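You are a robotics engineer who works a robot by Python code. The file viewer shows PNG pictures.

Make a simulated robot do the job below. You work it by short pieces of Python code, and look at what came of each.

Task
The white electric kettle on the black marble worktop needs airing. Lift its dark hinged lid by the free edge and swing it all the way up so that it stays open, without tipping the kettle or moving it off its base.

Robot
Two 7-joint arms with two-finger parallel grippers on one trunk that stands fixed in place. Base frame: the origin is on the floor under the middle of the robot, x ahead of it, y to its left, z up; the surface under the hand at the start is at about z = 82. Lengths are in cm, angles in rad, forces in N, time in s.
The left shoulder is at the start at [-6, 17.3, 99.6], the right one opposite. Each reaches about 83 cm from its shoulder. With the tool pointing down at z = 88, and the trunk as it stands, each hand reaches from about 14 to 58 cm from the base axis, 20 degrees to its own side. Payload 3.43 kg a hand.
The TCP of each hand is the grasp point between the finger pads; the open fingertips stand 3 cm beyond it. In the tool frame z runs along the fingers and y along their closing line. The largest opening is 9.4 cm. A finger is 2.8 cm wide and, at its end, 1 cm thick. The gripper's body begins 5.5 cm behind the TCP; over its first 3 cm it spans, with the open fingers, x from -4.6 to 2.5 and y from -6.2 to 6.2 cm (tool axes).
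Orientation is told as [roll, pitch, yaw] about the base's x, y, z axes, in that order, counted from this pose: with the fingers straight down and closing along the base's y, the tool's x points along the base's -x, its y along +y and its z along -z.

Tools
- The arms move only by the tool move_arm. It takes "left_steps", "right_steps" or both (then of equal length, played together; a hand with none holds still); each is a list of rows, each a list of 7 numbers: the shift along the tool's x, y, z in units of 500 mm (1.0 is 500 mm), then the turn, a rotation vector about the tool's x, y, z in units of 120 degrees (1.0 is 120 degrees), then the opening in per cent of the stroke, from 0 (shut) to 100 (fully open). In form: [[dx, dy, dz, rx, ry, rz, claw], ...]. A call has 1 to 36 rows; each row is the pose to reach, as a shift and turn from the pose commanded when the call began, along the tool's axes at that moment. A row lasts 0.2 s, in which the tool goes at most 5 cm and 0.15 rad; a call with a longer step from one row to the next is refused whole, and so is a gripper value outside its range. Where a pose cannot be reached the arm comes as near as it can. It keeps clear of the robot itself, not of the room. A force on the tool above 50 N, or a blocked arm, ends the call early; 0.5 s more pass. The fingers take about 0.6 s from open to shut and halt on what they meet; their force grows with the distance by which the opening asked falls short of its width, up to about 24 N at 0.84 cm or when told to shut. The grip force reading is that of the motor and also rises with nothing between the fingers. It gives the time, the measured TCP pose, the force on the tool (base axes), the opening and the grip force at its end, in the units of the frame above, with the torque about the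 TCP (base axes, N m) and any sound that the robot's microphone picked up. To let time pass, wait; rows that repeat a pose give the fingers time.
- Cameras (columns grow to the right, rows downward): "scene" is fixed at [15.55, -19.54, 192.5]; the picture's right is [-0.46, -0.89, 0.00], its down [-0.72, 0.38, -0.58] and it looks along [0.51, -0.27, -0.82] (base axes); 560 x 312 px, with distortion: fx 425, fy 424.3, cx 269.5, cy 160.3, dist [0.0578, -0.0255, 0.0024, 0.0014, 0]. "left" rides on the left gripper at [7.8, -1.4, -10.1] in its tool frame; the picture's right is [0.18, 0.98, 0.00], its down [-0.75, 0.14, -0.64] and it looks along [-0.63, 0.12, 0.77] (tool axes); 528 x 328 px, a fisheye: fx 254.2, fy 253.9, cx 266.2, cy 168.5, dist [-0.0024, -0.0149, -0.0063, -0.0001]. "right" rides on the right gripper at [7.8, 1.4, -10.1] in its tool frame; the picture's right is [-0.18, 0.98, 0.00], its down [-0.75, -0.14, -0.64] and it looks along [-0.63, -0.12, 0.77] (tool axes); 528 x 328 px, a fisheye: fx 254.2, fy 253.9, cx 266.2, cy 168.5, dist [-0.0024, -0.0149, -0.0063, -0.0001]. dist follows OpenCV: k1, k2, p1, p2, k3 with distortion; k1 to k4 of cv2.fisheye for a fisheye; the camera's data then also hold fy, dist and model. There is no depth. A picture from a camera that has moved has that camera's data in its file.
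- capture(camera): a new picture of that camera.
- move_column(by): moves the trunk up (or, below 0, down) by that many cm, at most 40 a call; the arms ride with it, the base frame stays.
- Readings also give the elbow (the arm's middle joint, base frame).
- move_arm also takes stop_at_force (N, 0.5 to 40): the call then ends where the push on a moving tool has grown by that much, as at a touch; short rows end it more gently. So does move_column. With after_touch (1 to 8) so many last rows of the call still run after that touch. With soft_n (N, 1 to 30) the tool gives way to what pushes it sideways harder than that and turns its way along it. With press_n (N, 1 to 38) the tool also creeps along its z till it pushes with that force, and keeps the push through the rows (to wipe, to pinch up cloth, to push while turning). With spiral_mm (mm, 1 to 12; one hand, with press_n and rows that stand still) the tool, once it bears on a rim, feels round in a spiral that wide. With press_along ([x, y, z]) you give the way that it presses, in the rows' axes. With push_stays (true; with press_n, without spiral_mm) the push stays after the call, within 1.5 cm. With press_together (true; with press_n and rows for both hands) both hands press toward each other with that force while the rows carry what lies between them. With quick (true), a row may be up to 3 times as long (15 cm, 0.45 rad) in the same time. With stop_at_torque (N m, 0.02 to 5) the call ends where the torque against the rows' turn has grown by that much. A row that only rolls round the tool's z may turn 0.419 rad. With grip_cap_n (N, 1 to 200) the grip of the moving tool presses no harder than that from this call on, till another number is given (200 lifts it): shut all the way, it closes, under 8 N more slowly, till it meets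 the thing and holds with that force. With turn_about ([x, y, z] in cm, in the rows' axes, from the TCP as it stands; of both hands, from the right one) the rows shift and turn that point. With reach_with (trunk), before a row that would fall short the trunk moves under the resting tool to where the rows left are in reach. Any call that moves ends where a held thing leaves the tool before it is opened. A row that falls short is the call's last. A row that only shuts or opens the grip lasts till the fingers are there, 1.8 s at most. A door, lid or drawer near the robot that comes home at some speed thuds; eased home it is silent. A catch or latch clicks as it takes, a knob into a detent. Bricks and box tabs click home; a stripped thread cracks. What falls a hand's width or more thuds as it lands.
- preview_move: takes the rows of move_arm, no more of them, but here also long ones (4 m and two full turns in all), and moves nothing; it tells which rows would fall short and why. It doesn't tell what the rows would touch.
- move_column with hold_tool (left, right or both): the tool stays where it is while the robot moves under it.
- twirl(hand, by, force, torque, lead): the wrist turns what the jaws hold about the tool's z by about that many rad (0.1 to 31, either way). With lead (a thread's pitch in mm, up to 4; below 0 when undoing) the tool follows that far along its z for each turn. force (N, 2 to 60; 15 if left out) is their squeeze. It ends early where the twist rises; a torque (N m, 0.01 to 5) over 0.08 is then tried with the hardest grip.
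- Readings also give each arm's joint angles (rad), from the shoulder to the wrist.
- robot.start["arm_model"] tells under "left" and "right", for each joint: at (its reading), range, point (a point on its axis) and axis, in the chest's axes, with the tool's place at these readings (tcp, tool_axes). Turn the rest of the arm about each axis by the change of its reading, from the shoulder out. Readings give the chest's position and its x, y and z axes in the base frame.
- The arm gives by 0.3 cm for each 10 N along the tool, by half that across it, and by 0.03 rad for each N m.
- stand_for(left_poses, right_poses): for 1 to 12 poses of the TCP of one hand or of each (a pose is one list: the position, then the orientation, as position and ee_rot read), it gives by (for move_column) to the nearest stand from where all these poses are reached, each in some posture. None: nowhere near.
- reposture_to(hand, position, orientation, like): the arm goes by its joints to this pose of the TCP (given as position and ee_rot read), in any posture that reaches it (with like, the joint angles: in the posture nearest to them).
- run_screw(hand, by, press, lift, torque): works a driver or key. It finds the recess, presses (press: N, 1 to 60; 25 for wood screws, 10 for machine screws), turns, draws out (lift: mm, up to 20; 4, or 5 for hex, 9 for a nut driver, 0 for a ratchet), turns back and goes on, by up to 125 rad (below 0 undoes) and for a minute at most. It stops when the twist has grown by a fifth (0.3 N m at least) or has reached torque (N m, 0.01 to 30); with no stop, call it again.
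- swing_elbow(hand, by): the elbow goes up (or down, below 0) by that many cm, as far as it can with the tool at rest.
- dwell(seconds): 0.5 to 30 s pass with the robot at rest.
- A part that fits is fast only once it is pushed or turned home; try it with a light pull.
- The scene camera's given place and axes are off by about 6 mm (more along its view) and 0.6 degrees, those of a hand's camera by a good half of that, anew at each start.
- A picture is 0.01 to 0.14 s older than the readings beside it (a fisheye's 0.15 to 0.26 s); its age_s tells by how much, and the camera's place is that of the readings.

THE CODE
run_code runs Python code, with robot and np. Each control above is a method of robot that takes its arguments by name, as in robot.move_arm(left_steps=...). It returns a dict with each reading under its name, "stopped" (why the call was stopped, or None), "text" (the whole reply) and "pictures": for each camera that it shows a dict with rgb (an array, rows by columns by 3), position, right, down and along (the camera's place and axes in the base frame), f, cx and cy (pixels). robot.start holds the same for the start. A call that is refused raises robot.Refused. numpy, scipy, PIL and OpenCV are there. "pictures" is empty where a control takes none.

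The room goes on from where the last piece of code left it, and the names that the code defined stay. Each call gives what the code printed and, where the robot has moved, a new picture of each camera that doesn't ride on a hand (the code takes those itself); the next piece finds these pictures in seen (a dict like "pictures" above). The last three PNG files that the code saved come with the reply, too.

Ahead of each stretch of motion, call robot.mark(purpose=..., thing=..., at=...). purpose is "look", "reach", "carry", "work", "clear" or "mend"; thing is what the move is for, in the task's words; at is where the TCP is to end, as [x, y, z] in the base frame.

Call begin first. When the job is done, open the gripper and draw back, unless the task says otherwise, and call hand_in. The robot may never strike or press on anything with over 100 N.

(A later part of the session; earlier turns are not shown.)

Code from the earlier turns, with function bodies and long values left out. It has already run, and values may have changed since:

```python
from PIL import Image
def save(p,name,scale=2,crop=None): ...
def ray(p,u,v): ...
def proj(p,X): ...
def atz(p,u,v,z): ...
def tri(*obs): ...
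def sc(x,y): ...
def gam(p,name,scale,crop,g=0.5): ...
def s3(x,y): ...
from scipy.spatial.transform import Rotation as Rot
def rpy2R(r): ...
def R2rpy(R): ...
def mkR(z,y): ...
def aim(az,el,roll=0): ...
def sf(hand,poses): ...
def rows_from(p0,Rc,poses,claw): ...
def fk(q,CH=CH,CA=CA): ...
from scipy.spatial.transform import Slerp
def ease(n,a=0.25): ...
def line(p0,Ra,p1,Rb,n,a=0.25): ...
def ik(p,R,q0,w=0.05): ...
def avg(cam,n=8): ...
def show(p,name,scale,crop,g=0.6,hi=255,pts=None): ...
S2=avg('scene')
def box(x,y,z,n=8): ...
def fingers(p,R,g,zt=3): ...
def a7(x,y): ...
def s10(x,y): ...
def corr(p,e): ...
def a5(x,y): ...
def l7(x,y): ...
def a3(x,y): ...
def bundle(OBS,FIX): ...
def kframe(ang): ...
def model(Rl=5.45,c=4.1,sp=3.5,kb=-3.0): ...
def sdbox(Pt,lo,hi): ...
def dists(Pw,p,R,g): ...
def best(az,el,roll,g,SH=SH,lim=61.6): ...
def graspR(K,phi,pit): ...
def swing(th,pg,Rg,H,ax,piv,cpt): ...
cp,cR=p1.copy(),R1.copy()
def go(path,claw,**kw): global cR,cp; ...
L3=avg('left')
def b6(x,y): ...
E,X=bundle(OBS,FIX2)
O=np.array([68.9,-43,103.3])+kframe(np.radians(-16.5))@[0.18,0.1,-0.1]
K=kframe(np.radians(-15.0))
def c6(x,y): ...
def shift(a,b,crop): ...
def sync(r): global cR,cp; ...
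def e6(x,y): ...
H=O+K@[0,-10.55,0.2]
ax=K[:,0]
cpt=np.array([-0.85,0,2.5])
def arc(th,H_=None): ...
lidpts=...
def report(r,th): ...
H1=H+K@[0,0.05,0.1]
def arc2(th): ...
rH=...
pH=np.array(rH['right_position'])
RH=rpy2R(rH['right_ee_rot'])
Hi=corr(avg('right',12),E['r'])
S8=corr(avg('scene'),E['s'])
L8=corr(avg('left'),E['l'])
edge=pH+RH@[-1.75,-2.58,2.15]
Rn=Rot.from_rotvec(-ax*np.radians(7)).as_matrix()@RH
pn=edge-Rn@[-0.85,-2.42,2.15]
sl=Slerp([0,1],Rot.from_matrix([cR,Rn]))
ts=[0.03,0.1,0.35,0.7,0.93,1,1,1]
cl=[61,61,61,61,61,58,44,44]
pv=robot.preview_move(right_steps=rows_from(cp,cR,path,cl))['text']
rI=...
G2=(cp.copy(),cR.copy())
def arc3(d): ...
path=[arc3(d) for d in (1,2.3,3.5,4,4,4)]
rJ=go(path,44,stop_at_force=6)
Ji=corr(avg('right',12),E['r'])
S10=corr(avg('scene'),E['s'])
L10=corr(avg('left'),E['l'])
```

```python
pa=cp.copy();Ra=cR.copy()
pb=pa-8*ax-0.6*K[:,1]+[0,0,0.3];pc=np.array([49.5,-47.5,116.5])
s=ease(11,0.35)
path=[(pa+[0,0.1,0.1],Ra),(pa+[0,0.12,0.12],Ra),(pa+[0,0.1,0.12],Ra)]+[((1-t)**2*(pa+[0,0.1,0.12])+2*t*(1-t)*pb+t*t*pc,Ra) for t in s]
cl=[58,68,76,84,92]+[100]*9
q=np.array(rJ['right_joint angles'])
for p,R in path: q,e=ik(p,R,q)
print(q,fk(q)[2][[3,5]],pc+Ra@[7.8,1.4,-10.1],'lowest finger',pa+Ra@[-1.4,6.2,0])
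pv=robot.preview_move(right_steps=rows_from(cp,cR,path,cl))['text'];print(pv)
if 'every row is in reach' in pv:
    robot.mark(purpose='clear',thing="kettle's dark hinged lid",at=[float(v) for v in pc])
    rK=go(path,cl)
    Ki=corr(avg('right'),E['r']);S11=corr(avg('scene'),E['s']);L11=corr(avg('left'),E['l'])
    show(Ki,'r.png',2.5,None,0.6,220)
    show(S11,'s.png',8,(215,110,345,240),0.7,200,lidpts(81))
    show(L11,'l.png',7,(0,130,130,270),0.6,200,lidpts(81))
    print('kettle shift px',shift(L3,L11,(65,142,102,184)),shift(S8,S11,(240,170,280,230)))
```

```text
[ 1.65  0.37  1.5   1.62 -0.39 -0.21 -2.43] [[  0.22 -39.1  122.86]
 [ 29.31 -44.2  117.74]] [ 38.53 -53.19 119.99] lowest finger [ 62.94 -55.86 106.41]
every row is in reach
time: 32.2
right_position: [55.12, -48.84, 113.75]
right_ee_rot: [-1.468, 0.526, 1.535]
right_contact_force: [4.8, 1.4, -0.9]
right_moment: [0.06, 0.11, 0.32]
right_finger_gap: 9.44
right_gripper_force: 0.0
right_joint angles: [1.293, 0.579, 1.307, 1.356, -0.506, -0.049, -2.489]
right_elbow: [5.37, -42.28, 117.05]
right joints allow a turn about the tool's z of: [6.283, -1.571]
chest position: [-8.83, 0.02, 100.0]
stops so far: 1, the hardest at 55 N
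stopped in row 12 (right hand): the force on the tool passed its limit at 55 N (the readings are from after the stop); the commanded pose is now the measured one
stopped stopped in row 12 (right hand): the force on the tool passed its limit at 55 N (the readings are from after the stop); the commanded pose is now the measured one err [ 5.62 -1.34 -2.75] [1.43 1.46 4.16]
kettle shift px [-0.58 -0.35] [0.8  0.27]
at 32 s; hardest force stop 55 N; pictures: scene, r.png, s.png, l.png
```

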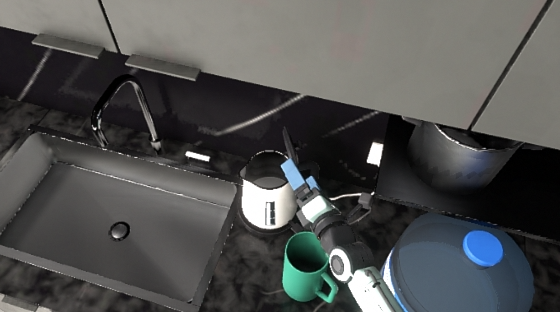

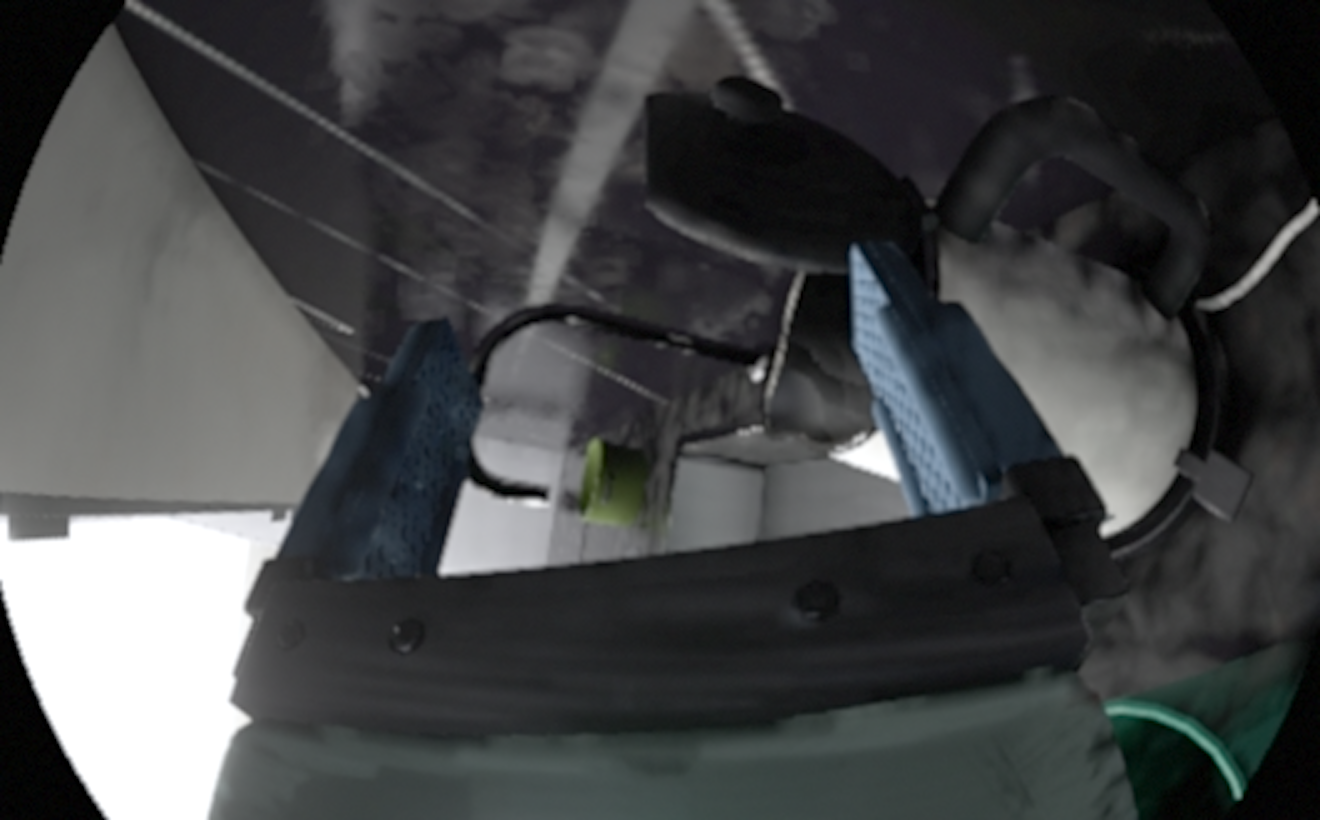

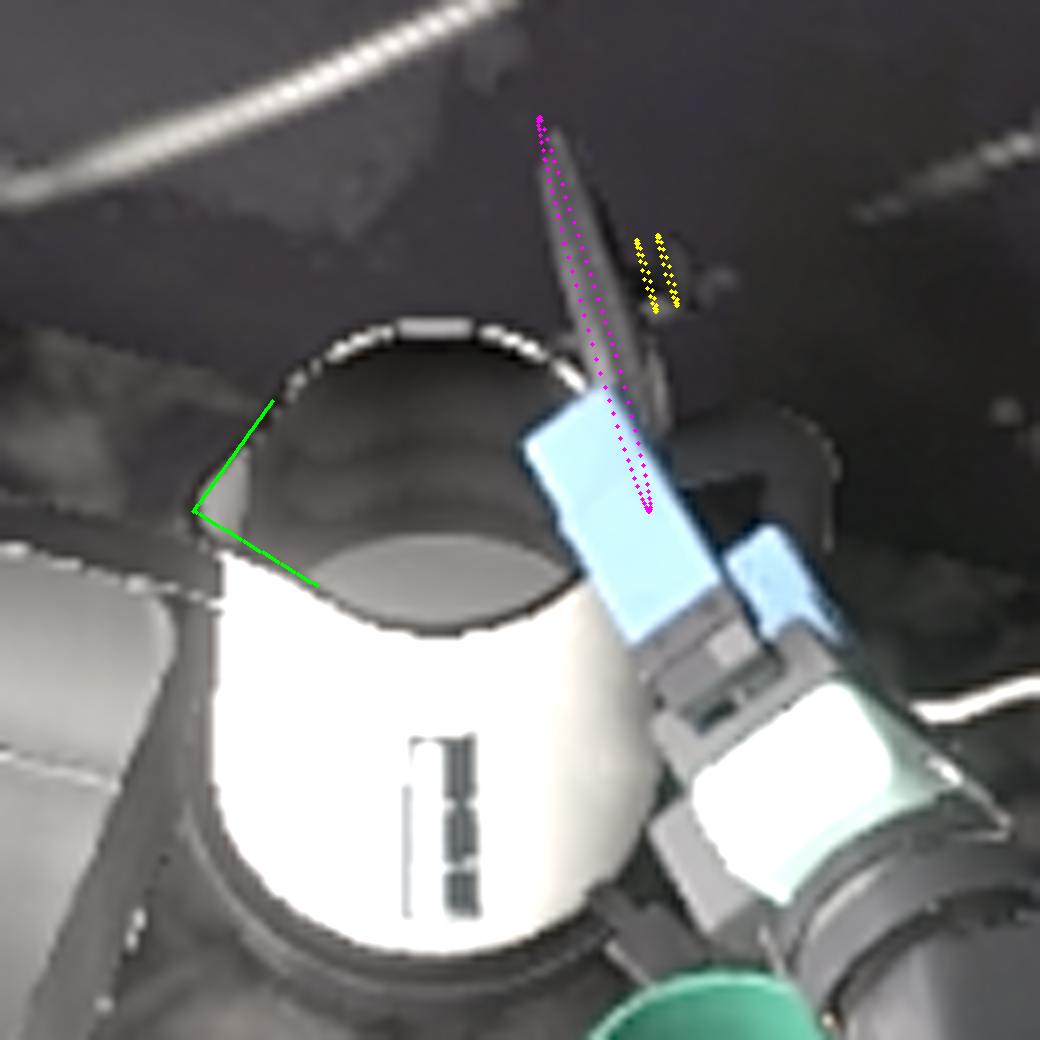

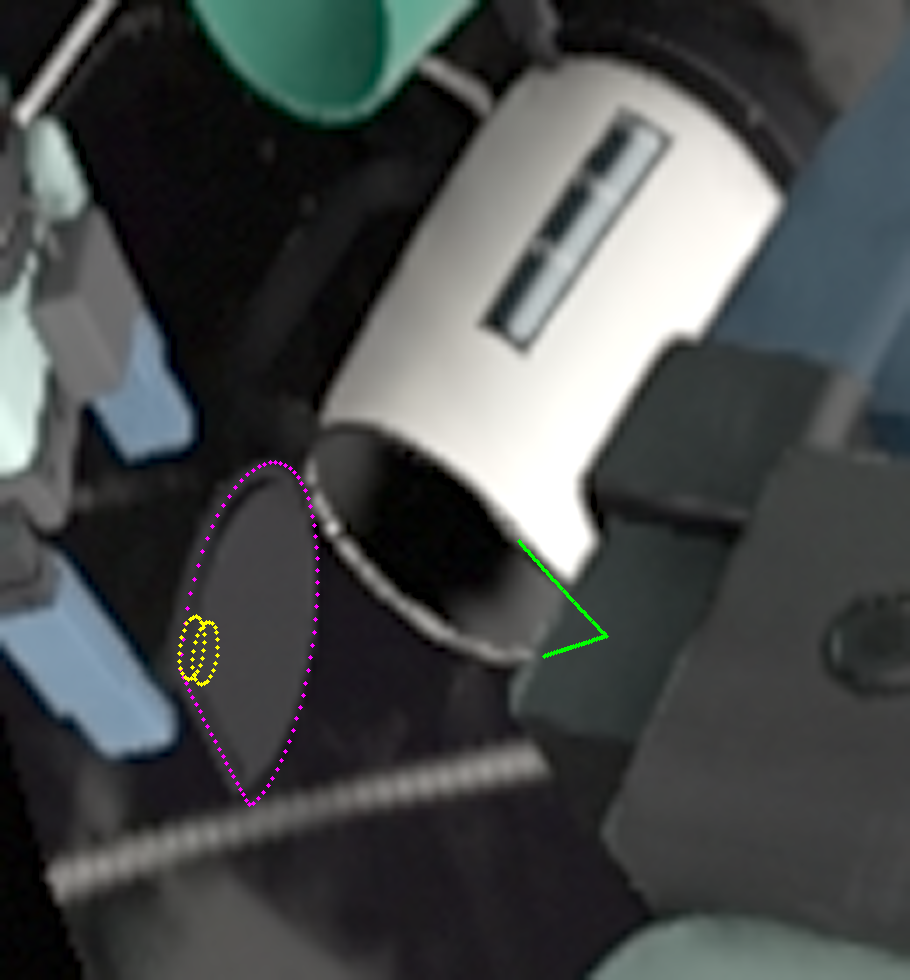

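```python
print(rK['text'])
show(L11,'l.png',3,None,0.6,220)
show(S11,'s.png',5,(270,180,560,312),0.7,220)
d=np.abs(S11['f32']-S2['f32']).mean(2)
Image.fromarray(np.clip(d*6,0,255).astype(np.uint8)).resize((1680,936)).save('d.png')
print('cap',shift(S2,S11,(455,222,512,275)),shift(S2,S10,(455,222,512,275)),'jug',shift(S2,S11,(280,255,310,305)))
print(fk(np.array(rK['right_joint angles']))[2])
```

```text
time: 32.2
left_position: [29.49, -4.58, 122.18]
left_ee_rot: [0.0, 0.001, 0.0]
left_contact_force: [-0.9, -0.2, 0.1]
left_moment: [-0.02, 0.01, -0.03]
left_finger_gap: 9.4
left_gripper_force: 0.0
left_joint angles: [-1.145, 0.548, -0.508, 0.789, -0.117, 1.967, 0.623]
left_elbow: [7.82, 10.44, 127.98]
right_position: [55.12, -48.84, 113.75]
right_ee_rot: [-1.468, 0.526, 1.535]
right_contact_force: [4.8, 1.4, -0.9]
right_moment: [0.06, 0.11, 0.32]
right_finger_gap: 9.44
right_gripper_force: 0.0
right_joint angles: [1.293, 0.579, 1.307, 1.356, -0.506, -0.049, -2.489]
right_elbow: [5.37, -42.28, 117.05]
right joints allow a turn about the tool's z of: [6.283, -1.571]
trunk travel left (down, up): [-27.4, 6.2]
chest position: [-8.83, 0.02, 100.0]
chest axes: [[0.9888, -0.0001, -0.1493], [0.0001, 1.0, -0.0001], [0.1493, 0.0, 0.9888]]
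stops so far: 1, the hardest at 55 N
stopped in row 12 (right hand): the force on the tool passed its limit at 55 N (the readings are from after the stop); the commanded pose is now the measured one
cap [-0.01 -0.11] [-0.17 -0.06] jug [  8.01 -12.58]
[[ -8.12 -11.93  84.91]
 [ -5.92 -17.35  99.6 ]
 [ -3.62 -24.9  105.17]
 [  5.17 -42.19 117.26]
 [ 14.69 -45.62 118.21]
 [ 34.7  -47.   115.55]
 [ 41.64 -47.62 114.95]]
at 32 s; pictures: l.png, s.png, d.png
```

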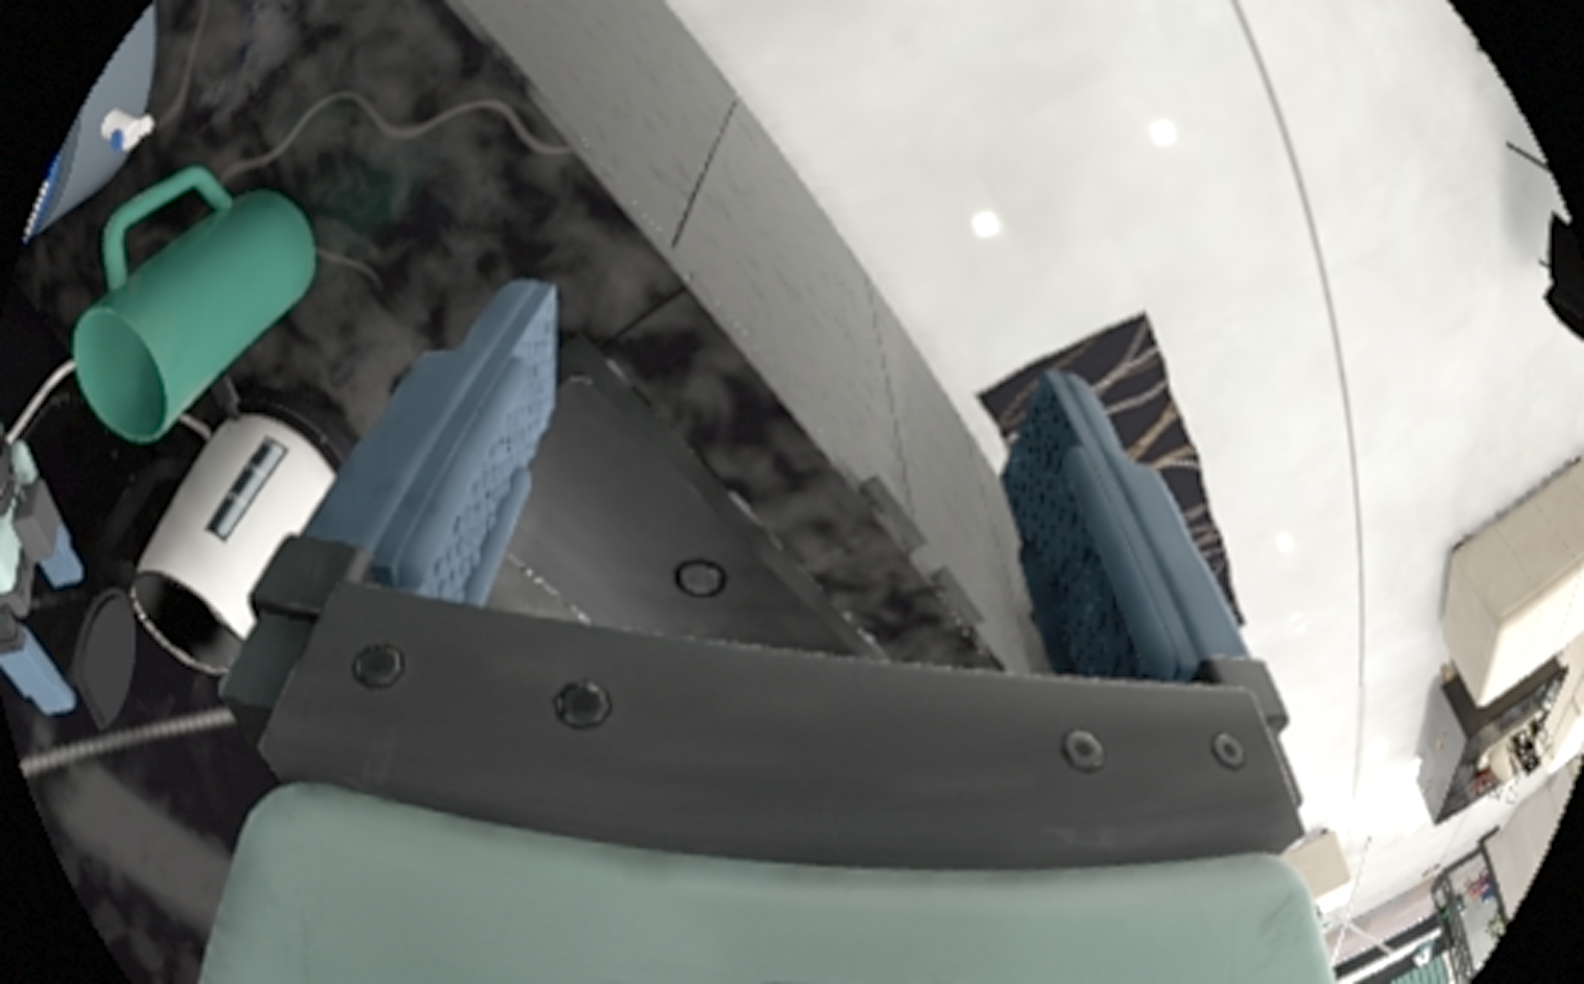

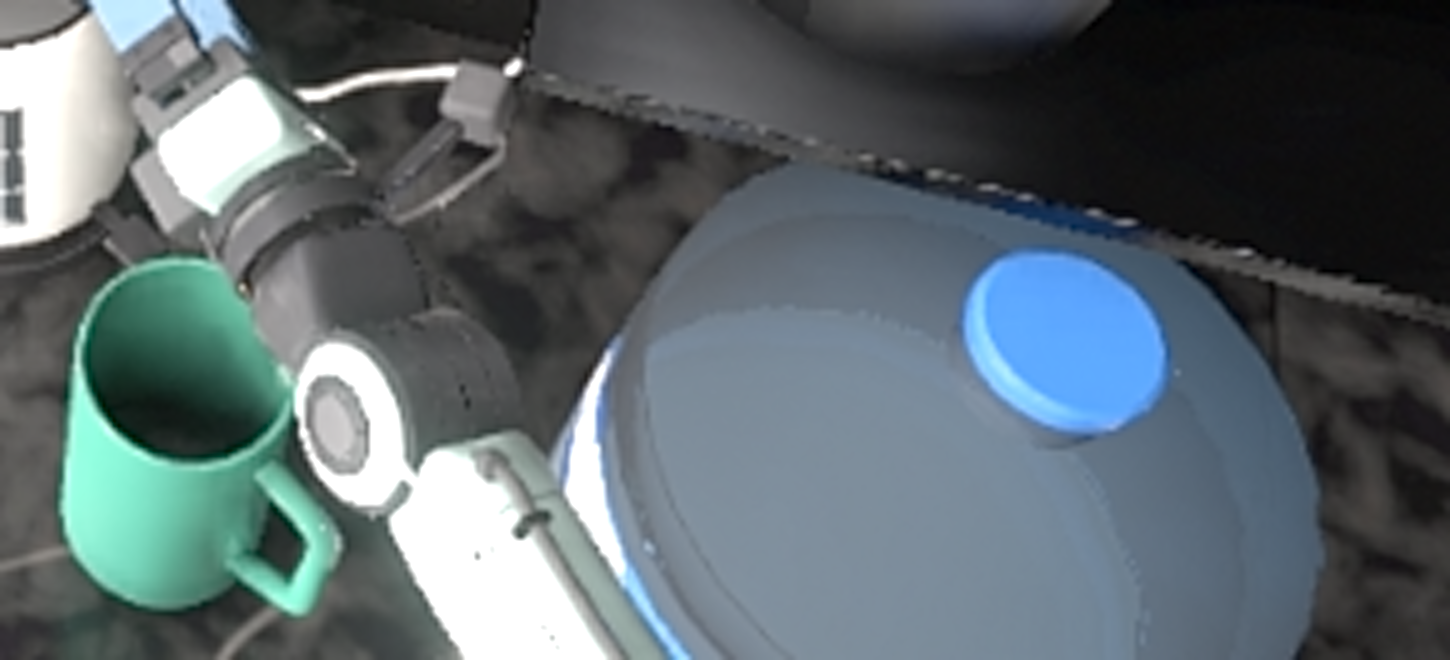

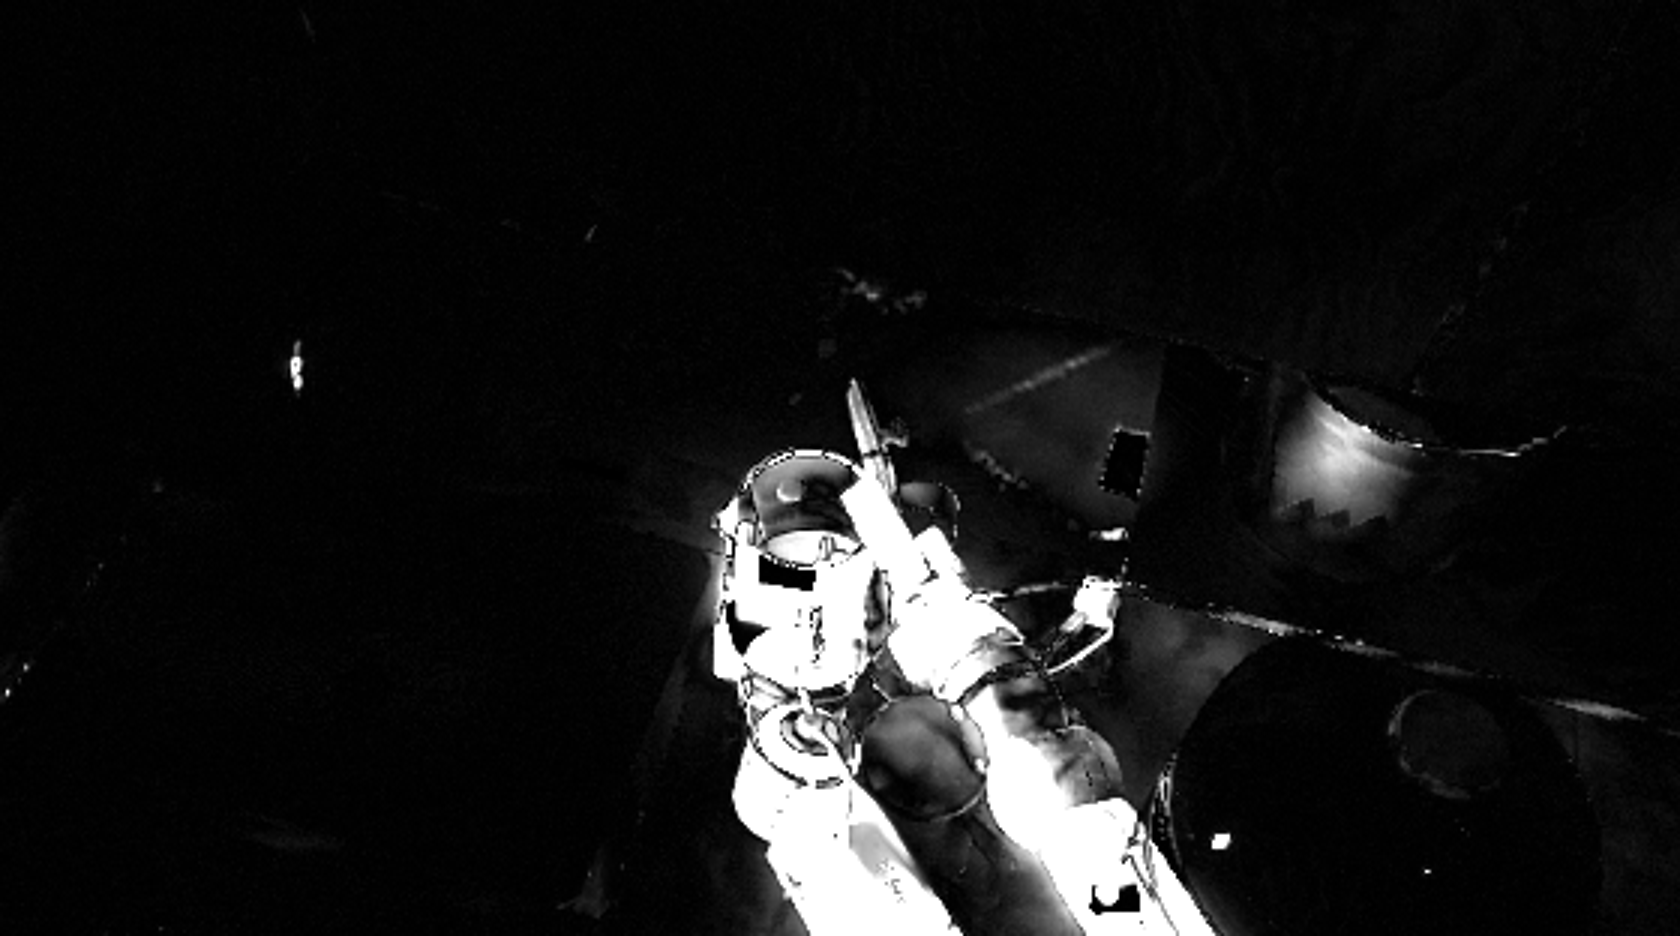

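```python
sync(rK)
pa=cp.copy();pb=pa+[2.0,3.0,1.5];pc=pa+[-0.5,11,6.5]
path=[((1-t)**2*pa+2*t*(1-t)*pb+t*t*pc,cR) for t in ease(12,0.3)]
pv=robot.preview_move(right_steps=rows_from(cp,cR,path,100))['text'];print(pv)
print('tip a',max((p+3*R[:,2]-O)@ax for p,R in path))
if 'every row is in reach' in pv:
    robot.mark(purpose='clear',thing="kettle's dark hinged lid",at=[float(v) for v in pc])
    rM=go(path,100,stop_at_force=10)
    Mi=corr(avg('right'),E['r']);S12=corr(avg('scene'),E['s']);L12=corr(avg('left'),E['l'])
    show(Mi,'r.png',2.5,None,0.6,220)
    show(S12,'s.png',8,(215,110,345,240),0.7,200,lidpts(81))
    show(L12,'l.png',7,(0,130,130,270),0.6,200,lidpts(81))
    print('cap',shift(S2,S12,(455,222,512,275)))
```

```text
every row is in reach
tip a -8.808655030054085
time: 37.9
right_position: [54.7, -37.97, 120.11]
right_ee_rot: [-1.475, 0.531, 1.519]
right_contact_force: [-0.2, -0.7, -0.6]
right_moment: [-0.02, -0.01, 0.01]
right_finger_gap: 9.44
right_gripper_force: 0.0
right_joint angles: [0.958, 0.182, 0.874, 1.529, -0.187, -0.171, -2.391]
right_elbow: [4.75, -32.9, 125.9]
right joints allow a turn about the tool's z of: [6.283, -1.222]
chest position: [-9.1, -0.21, 100.09]
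stops so far: 1, the hardest at 55 N
stopped None err [ 0.08 -0.13 -0.14] [-0.3  -0.33 -0.71]
cap [-0.06  0.13]
at 38 s; pictures: scene, r.png, s.png, l.png
```

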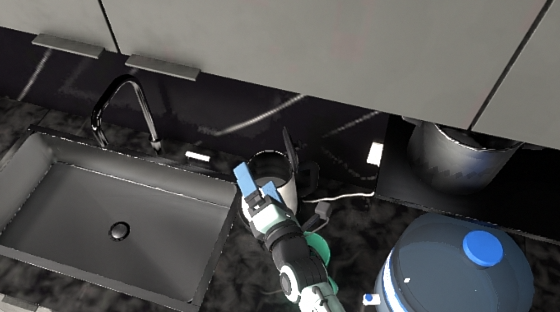

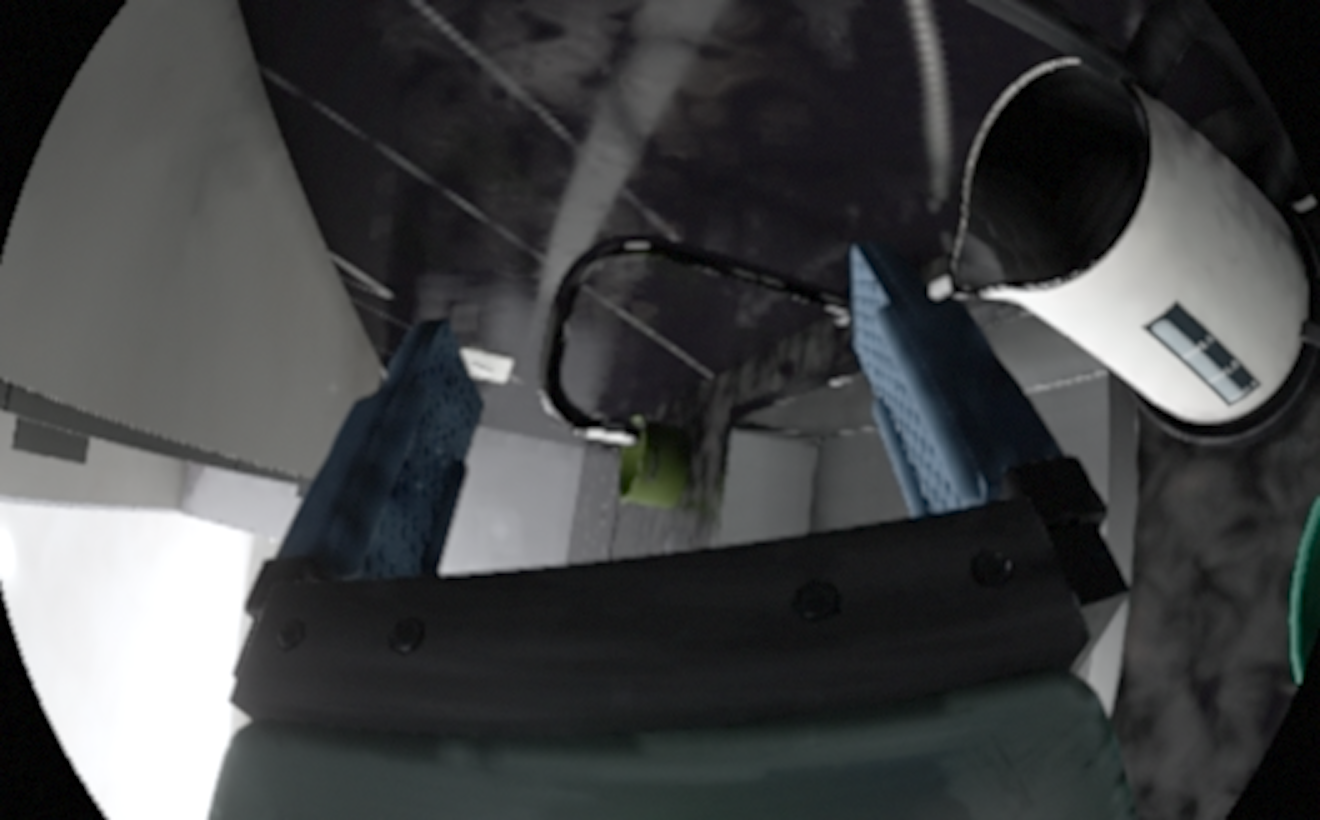

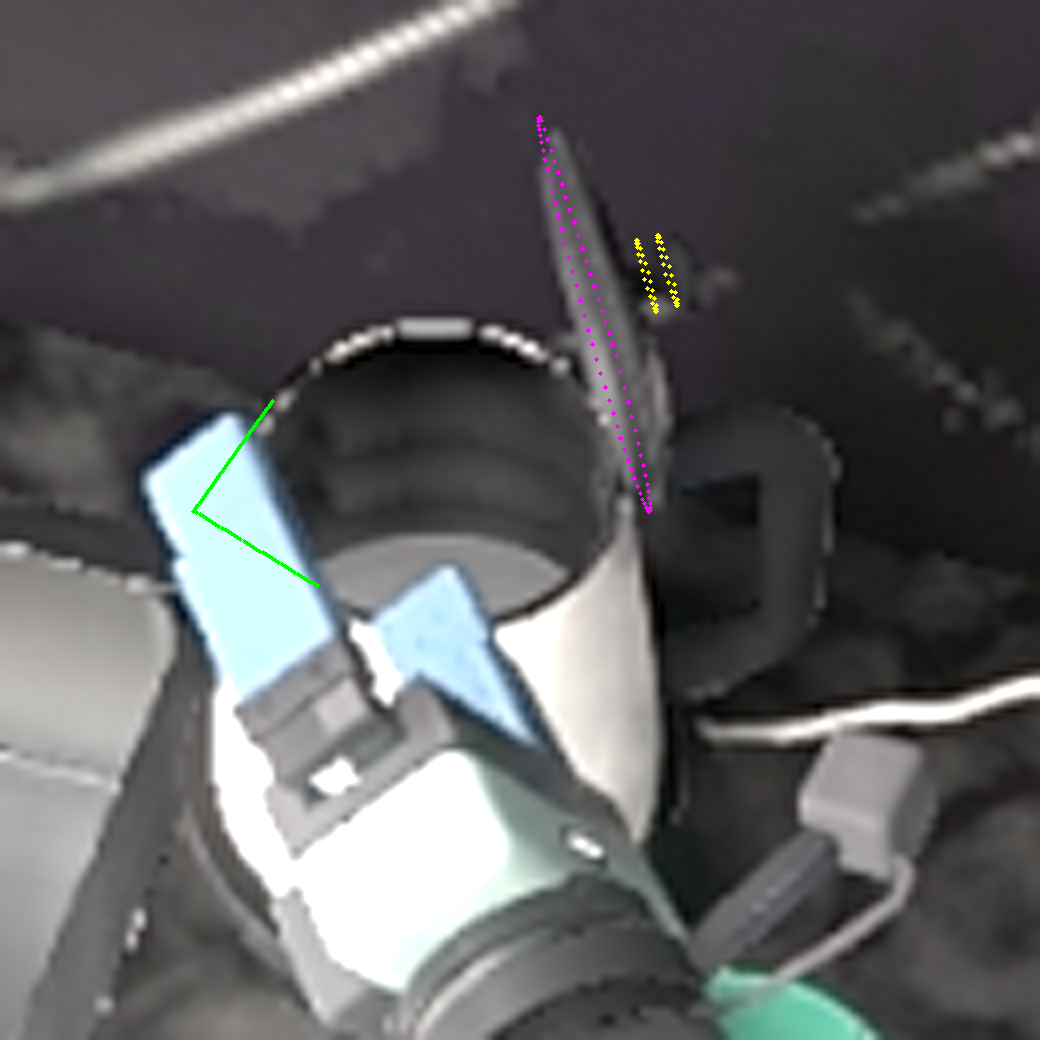

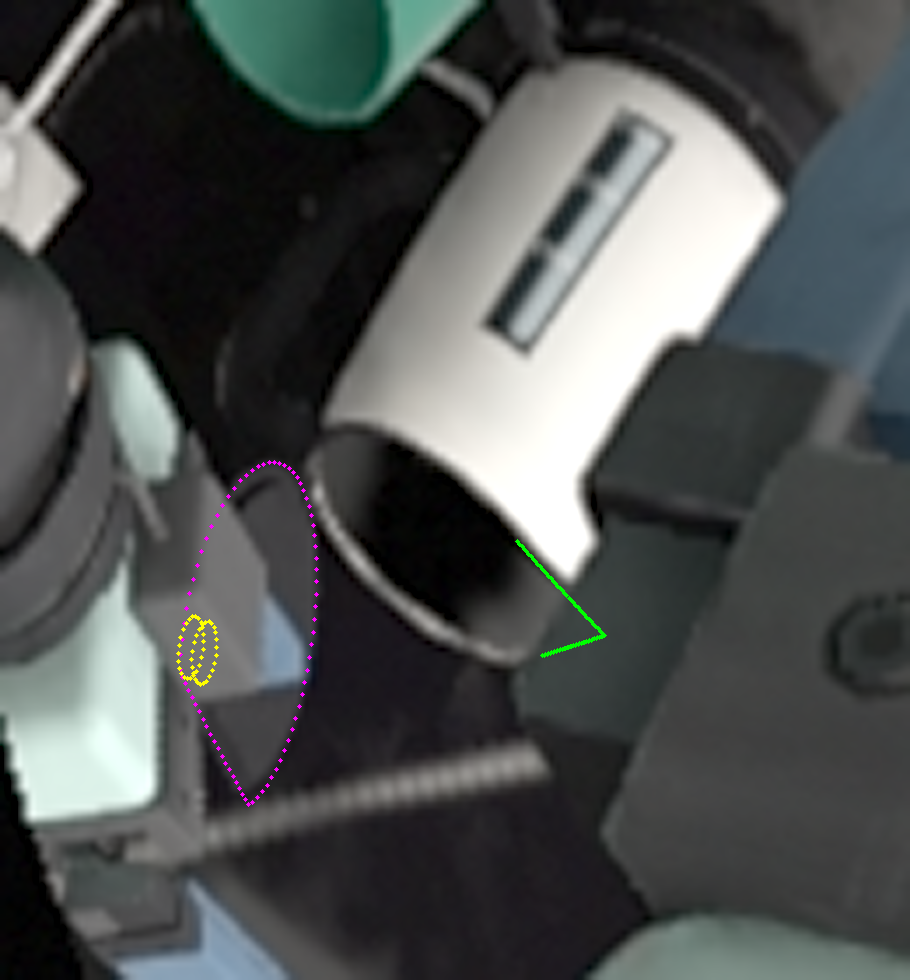

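Request:
hand_in()

```text
Handed in.
```

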